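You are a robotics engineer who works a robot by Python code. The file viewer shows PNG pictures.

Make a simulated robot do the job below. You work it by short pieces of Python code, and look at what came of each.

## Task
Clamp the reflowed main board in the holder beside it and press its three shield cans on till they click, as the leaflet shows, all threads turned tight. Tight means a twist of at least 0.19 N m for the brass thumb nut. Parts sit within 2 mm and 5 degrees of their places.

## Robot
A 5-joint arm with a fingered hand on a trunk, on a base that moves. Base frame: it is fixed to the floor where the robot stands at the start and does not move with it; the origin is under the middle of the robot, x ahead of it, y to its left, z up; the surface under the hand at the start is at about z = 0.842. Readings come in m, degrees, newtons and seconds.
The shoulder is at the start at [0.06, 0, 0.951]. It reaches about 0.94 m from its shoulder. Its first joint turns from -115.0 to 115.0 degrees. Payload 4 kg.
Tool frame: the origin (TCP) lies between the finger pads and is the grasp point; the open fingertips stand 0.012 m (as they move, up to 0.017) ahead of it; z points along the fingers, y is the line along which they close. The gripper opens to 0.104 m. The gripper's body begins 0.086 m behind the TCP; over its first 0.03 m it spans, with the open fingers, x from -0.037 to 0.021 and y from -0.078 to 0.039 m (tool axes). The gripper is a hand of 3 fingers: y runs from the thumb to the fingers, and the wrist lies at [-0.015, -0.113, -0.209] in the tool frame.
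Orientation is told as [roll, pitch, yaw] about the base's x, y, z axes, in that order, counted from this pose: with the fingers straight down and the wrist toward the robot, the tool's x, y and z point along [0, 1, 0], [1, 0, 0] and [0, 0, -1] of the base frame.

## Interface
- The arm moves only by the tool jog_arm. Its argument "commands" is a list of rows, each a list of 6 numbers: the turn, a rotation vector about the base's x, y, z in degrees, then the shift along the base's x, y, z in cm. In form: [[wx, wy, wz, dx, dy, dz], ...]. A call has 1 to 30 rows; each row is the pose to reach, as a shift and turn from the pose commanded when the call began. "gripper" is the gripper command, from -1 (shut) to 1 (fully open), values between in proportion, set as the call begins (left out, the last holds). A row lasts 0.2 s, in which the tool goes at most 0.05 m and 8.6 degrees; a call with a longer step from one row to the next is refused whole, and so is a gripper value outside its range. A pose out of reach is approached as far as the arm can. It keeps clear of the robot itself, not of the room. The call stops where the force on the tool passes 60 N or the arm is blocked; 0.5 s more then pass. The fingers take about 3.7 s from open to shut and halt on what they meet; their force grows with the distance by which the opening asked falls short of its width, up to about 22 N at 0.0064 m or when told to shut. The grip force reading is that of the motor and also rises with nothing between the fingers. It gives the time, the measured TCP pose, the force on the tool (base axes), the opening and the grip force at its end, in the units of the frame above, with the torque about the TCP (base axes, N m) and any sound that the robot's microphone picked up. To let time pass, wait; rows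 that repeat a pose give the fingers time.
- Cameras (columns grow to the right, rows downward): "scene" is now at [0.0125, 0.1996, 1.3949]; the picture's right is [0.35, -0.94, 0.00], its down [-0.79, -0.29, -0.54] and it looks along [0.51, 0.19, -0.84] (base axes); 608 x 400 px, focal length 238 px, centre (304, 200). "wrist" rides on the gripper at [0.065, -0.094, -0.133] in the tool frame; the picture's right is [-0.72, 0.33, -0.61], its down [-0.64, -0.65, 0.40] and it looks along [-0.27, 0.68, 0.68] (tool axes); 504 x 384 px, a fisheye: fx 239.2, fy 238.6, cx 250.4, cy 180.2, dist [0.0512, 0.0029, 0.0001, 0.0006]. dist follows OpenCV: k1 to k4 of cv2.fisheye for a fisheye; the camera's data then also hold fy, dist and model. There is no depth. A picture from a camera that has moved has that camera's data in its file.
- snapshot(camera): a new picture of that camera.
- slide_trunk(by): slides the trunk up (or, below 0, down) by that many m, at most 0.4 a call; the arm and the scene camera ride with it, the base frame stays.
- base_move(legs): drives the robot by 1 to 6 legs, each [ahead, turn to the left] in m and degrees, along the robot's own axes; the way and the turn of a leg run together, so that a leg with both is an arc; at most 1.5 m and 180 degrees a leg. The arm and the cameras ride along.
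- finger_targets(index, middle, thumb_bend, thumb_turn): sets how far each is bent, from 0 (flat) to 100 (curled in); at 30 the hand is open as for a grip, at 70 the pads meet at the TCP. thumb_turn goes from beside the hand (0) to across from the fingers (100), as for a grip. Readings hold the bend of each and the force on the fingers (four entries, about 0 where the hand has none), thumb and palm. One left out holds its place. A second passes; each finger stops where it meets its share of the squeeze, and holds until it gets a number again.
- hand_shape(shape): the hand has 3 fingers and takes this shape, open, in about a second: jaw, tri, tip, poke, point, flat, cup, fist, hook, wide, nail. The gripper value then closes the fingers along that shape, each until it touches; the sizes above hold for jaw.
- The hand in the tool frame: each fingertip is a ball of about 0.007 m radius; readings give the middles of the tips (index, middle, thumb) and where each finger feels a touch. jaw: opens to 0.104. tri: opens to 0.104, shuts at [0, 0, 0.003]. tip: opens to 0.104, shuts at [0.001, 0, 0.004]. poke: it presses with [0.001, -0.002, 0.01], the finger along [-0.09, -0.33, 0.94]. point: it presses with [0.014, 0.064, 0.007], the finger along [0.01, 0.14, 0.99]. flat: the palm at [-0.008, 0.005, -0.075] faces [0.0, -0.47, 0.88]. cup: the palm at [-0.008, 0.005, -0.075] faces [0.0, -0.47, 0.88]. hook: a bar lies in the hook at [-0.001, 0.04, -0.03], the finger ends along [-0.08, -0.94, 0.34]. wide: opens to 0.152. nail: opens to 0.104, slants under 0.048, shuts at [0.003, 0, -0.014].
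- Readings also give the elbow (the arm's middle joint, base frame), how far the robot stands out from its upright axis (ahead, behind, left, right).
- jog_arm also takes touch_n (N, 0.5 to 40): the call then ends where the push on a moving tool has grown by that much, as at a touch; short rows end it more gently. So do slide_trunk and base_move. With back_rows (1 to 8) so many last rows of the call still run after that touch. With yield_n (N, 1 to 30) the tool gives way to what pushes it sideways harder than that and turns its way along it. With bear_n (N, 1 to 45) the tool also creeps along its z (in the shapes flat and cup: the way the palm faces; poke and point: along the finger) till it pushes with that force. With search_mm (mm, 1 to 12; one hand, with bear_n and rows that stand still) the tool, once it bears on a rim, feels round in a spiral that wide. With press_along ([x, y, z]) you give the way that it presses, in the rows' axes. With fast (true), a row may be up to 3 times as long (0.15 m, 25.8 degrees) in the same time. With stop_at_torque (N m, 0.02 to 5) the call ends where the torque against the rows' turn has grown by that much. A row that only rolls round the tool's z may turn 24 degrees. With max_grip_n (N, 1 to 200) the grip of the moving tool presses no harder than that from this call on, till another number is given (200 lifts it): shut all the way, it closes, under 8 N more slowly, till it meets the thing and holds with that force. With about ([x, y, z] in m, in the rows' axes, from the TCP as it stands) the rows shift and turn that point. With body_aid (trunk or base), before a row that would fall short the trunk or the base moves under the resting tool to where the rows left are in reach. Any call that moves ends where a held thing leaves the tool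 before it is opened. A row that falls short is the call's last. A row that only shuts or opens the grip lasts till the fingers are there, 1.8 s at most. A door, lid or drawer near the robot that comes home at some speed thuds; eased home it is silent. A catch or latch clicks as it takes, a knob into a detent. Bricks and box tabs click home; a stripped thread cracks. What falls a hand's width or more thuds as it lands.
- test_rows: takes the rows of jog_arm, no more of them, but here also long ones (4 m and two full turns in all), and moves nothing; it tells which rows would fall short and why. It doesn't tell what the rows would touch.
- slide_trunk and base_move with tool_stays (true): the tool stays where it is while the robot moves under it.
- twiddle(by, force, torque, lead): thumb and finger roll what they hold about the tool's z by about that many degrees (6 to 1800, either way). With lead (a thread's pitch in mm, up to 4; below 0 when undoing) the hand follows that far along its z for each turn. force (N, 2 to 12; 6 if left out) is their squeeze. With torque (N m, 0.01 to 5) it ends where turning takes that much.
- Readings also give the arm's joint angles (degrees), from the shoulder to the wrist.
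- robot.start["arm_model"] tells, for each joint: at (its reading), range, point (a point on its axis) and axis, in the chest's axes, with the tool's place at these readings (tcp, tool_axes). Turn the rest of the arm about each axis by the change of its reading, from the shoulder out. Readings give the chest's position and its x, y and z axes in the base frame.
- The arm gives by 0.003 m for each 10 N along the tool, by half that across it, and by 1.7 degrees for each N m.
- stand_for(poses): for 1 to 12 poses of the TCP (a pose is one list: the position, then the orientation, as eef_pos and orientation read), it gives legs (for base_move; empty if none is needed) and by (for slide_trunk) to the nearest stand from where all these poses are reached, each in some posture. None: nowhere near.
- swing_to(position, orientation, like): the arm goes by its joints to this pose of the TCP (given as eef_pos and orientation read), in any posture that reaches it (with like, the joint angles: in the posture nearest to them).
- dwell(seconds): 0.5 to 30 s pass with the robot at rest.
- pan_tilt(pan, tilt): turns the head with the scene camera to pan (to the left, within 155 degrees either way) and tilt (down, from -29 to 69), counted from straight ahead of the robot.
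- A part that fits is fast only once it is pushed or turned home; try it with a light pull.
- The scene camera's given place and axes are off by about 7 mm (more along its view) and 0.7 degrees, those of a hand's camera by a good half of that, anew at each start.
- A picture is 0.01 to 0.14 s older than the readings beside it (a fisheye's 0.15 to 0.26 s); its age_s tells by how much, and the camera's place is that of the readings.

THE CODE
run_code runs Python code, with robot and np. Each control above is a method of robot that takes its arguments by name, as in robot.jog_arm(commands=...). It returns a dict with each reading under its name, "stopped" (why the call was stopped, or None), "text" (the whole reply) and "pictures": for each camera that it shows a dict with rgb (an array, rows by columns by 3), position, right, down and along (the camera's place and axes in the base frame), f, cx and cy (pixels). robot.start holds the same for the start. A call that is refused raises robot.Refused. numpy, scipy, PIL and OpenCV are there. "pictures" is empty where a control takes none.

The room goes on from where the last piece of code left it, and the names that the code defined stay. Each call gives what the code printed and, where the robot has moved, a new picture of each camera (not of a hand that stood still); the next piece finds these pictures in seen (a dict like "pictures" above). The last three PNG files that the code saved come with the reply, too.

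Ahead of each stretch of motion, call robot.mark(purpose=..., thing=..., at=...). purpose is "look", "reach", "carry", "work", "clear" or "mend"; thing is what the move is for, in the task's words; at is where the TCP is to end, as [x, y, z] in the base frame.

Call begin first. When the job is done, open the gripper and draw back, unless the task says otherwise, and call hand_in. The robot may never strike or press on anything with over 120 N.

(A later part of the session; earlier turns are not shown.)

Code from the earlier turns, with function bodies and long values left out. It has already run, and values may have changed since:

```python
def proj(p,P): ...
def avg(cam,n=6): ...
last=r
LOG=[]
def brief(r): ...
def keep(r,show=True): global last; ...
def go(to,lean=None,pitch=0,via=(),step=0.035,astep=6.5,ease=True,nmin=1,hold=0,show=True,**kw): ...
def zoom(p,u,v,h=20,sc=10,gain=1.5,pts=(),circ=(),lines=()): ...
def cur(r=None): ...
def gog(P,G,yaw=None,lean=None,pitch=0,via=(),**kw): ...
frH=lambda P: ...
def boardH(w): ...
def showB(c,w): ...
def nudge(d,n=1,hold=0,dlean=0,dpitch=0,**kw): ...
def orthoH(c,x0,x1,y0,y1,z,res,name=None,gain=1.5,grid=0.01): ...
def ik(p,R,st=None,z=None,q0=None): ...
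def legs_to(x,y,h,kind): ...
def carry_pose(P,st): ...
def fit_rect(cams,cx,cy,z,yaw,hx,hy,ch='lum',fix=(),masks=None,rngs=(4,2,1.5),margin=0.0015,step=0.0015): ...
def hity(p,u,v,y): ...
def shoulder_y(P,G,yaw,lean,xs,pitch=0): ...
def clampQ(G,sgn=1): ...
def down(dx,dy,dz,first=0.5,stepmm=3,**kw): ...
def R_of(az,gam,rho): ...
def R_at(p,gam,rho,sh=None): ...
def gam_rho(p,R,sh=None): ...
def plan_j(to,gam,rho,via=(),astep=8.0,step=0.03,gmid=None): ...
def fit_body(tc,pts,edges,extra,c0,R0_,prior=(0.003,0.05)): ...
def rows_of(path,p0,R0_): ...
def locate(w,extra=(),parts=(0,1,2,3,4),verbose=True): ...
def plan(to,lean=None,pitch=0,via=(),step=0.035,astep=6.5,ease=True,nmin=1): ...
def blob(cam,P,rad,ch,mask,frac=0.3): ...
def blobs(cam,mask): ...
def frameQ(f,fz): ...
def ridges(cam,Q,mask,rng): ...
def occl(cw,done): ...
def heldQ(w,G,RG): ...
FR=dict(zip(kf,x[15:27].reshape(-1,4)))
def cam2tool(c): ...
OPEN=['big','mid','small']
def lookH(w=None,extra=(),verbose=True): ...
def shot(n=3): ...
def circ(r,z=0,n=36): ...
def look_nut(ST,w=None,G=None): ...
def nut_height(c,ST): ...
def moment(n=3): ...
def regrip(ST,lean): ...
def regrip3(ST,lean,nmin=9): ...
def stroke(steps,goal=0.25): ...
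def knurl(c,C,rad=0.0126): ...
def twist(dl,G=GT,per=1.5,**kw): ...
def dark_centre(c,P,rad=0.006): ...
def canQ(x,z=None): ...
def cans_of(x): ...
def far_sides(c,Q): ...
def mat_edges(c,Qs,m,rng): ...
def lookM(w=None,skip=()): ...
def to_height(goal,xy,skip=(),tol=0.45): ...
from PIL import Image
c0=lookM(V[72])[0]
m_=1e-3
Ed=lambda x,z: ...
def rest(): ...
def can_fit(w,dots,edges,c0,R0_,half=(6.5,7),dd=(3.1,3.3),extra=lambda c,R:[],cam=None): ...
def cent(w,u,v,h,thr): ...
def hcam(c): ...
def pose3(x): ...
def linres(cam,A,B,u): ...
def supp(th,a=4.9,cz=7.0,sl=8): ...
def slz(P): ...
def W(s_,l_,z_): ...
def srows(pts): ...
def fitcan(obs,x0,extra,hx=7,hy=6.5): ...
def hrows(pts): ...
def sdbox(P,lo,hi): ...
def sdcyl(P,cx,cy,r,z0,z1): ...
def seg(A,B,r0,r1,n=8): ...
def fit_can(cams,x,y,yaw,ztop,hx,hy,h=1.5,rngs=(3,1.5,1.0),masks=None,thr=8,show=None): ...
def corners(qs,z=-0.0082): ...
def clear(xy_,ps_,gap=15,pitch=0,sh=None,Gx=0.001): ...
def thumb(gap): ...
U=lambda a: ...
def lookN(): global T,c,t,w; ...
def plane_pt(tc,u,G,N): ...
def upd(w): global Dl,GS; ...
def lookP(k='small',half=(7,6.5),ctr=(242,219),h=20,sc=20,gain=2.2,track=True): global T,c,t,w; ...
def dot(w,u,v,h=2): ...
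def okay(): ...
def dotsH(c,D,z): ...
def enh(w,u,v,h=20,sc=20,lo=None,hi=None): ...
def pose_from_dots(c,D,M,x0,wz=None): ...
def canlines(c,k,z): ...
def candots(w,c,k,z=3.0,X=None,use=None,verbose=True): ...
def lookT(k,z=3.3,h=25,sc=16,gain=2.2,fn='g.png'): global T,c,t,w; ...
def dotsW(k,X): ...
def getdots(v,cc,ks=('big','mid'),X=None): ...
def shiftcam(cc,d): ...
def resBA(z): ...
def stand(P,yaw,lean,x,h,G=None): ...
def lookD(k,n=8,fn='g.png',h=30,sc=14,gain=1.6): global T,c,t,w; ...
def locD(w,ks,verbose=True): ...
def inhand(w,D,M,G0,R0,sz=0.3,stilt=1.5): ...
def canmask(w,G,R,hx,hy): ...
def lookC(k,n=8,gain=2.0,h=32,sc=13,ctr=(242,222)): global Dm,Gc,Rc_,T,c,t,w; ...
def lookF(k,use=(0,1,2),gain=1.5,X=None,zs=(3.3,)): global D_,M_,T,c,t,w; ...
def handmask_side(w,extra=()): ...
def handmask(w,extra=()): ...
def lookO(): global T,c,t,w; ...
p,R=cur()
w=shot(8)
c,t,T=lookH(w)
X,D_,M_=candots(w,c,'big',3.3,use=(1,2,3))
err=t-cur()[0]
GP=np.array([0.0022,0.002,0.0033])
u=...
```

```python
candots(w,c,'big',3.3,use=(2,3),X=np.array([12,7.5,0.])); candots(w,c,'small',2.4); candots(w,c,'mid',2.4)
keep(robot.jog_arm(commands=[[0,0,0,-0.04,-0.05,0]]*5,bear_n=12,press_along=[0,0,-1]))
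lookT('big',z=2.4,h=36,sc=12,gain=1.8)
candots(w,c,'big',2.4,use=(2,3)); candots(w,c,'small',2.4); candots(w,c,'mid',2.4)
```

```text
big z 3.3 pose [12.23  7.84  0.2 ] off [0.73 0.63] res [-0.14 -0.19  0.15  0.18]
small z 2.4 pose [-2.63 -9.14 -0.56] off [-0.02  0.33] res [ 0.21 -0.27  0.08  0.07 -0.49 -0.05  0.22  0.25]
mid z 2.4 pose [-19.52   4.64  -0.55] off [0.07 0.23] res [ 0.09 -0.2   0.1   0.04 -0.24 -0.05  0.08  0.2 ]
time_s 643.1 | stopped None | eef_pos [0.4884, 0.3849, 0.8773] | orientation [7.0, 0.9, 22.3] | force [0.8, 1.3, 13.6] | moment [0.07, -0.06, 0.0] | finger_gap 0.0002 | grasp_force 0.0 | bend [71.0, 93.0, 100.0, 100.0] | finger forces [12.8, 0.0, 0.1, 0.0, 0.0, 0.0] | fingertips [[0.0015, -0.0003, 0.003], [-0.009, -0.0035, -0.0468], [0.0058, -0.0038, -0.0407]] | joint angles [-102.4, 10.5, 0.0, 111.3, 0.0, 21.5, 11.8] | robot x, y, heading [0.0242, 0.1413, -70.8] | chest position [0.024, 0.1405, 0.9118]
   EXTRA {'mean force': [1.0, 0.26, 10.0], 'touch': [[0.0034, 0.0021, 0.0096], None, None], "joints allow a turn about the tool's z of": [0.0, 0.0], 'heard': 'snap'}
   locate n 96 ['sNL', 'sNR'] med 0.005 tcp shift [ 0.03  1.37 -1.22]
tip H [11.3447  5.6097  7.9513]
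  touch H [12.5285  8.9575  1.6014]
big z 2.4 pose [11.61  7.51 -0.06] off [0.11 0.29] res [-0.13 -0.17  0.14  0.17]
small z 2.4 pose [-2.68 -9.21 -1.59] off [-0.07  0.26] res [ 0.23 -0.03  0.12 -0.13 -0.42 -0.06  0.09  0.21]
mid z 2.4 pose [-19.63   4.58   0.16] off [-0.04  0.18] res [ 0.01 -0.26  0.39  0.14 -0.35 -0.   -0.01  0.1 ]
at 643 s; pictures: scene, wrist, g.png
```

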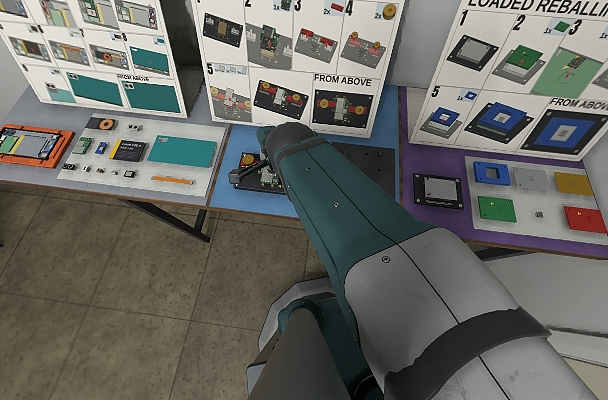

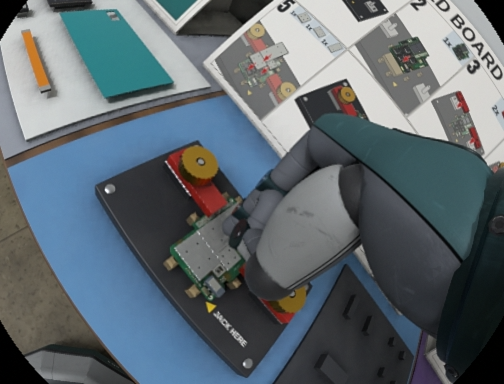

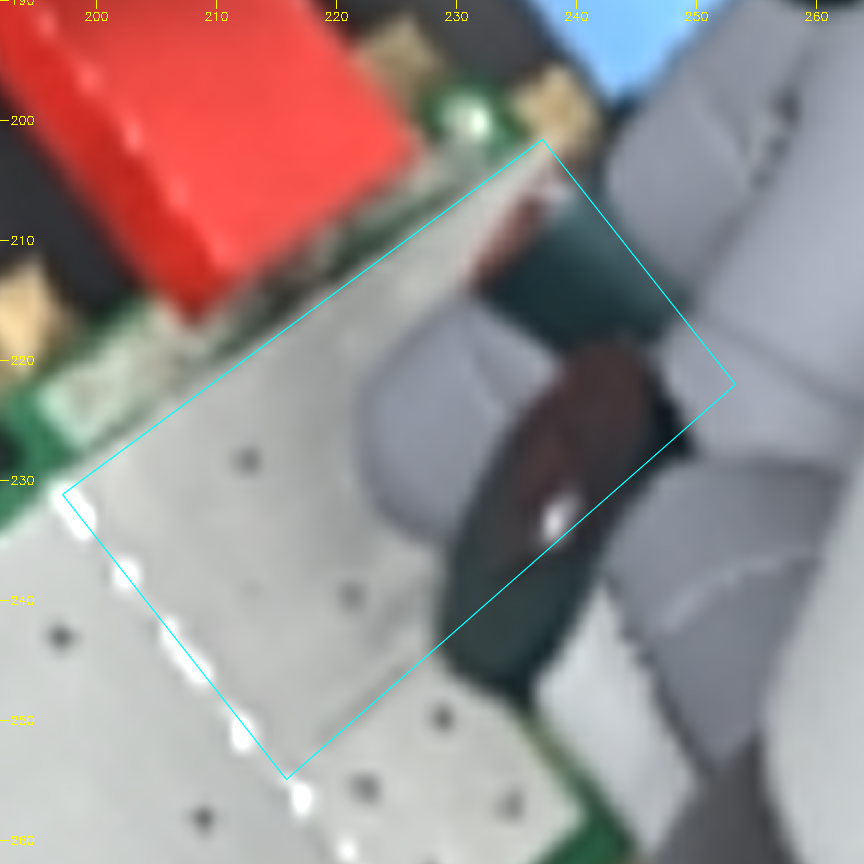

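```python
p,R=cur()
robot.mark(purpose='clear',thing='board in the holder',at=[0.45,0.36,0.97])
go([0.45,0.36,0.975],lean=4,pitch=0,via=[[p[0],p[1],0.945]],nmin=6,hold=0)
keep(robot.hand_shape(shape='jaw'))
w=shot(12); c,t,T=lookH(w)
for k in('small','mid','big'):
    X,D_,M_=candots(w,c,k,2.4); print('   6dof',pose_from_dots(c,D_,M_,np.r_[FR[k][:2]*1e3,2.4,0,0,0.],3)[0].round(2))
u=np.ravel(proj(c,frH(np.r_[0,0,0.003]))).round().astype(int)
Image.fromarray(zoom(w,*u,70,6,1.4)).save('g.png')
Image.fromarray(zoom(w,*u,36,12,1.4,lines=[canlines(c,k,2.4) for k in FR])).save('a.png')
sc_=avg('scene',6); Image.fromarray(np.clip(sc_['rgb'],0,255).astype(np.uint8)).crop((180,0,420,230)).resize((960,920),Image.LANCZOS).save('b.png')
```

```text
time_s 644.8 | stopped None | eef_pos [0.4497, 0.3603, 0.9705] | orientation [3.8, 0.6, 26.7] | force [-0.2, 1.0, -0.2] | moment [0.01, -0.02, 0.0] | finger_gap 0.0002 | grasp_force 0.0 | bend [71.0, 93.0, 100.0, 100.0] | finger forces [0.1, 0.0, 0.1, 0.0, 0.1, 0.0] | fingertips [[0.0023, 0.0008, 0.003], [-0.009, -0.0035, -0.0468], [0.0058, -0.0038, -0.0407]] | joint angles [-102.7, -1.9, 0.0, 110.0, 0.0, 35.2, 6.5] | robot x, y, heading [0.0242, 0.1413, -70.8] | chest position [0.0245, 0.1408, 0.9117]
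   EXTRA {"joints allow a turn about the tool's z of": [0.0, 0.0]}
time_s 645.7 | stopped None | eef_pos [0.4495, 0.3605, 0.9708] | orientation [3.8, 0.6, 26.7] | force [0.2, -0.1, -0.3] | moment [0.0, -0.04, -0.01] | finger_gap 0.0949 | grasp_force 0.0 | bend [33.0, 36.0, 33.0, 98.0] | finger forces [0.0, 0.1, 0.0, 0.0, 0.1, 0.0] | fingertips [[0.0052, 0.055, 0.004], [-0.0108, 0.0513, 0.0037], [0.0, -0.0561, 0.0031]] | joint angles [-102.7, -1.8, 0.0, 109.9, 0.0, 35.3, 6.5] | robot x, y, heading [0.0242, 0.1413, -70.8] | chest position [0.0245, 0.1408, 0.9117]
   locate n 93 ['sNL', 'tri'] med 0.049 tcp shift [-0.17  1.22  0.81]
small z 2.4 pose [ -3.11  -7.88 -12.81] off [-0.5   1.59] res [-0.07 -0.7  -1.21  0.12  1.08 -0.    0.17  0.59]
   6dof [ -3.11  -7.87   2.4  -23.3   -4.05 -16.7 ]
mid z 2.4 pose [-18.82   4.84  -1.76] off [0.77 0.43] res [-0.73  1.81  0.23 -0.37  0.27 -0.81  0.19 -0.58]
   6dof [-18.83   4.81   2.41  13.43 -13.34  -0.73]
big z 2.4 pose [11.38  7.46  0.87] off [-0.11  0.25] res [ 0.47 -0.45 -0.2   0.03 -0.13 -0.02 -0.11  0.4 ]
   6dof [11.38  7.46  2.4  -7.57  2.48  0.32]
at 646 s; pictures: scene, wrist, g.png, a.png, b.png
```

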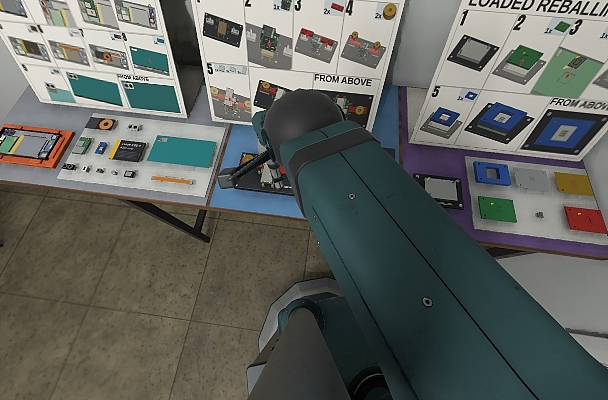

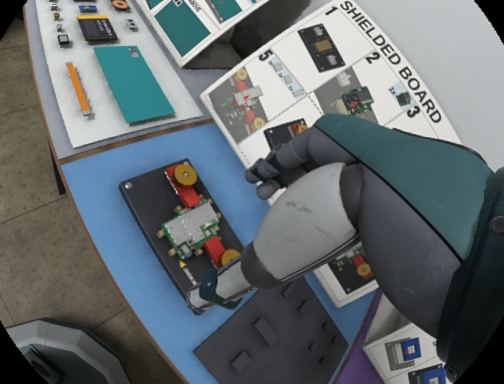

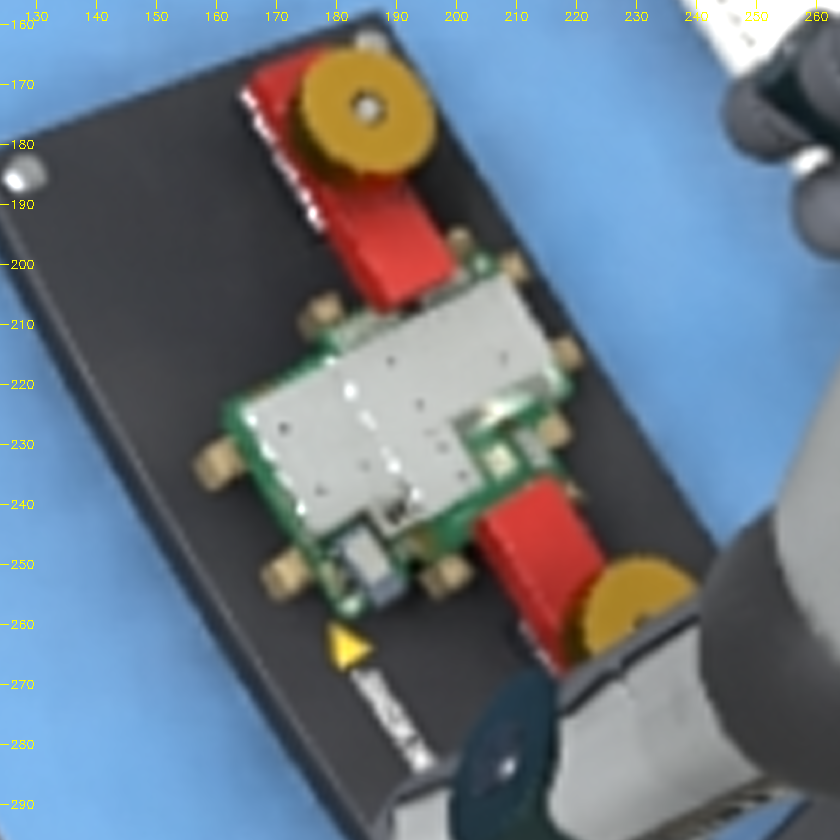

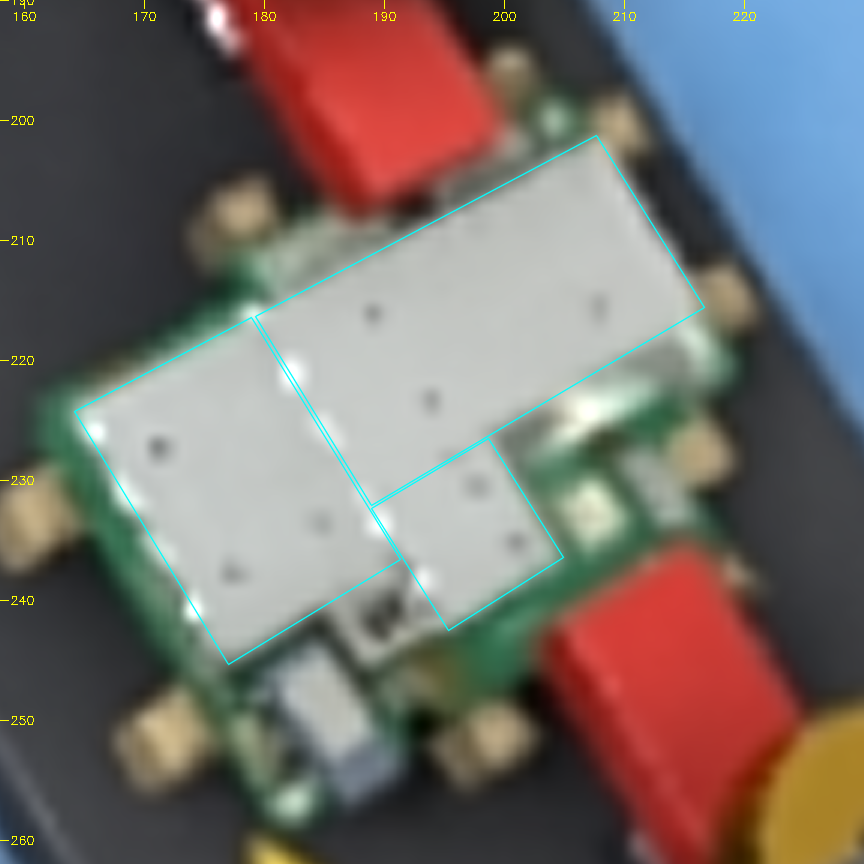

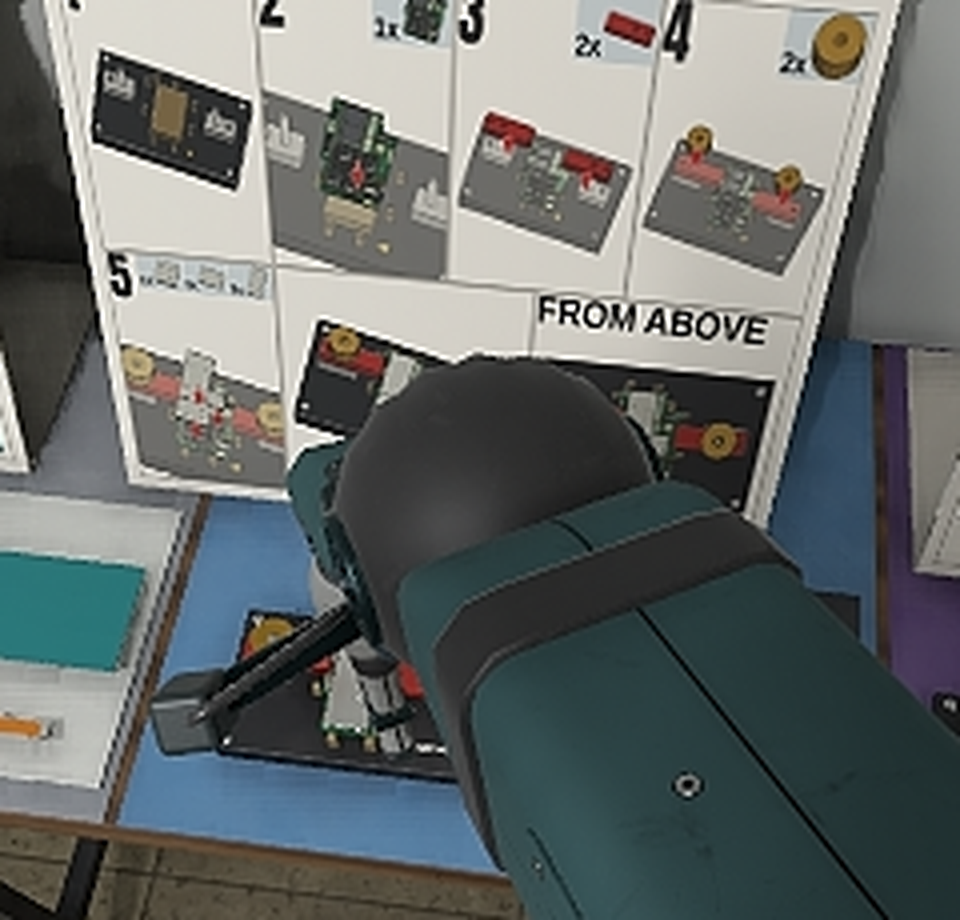

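Request:
hand_in()

```text
Handed in.
```

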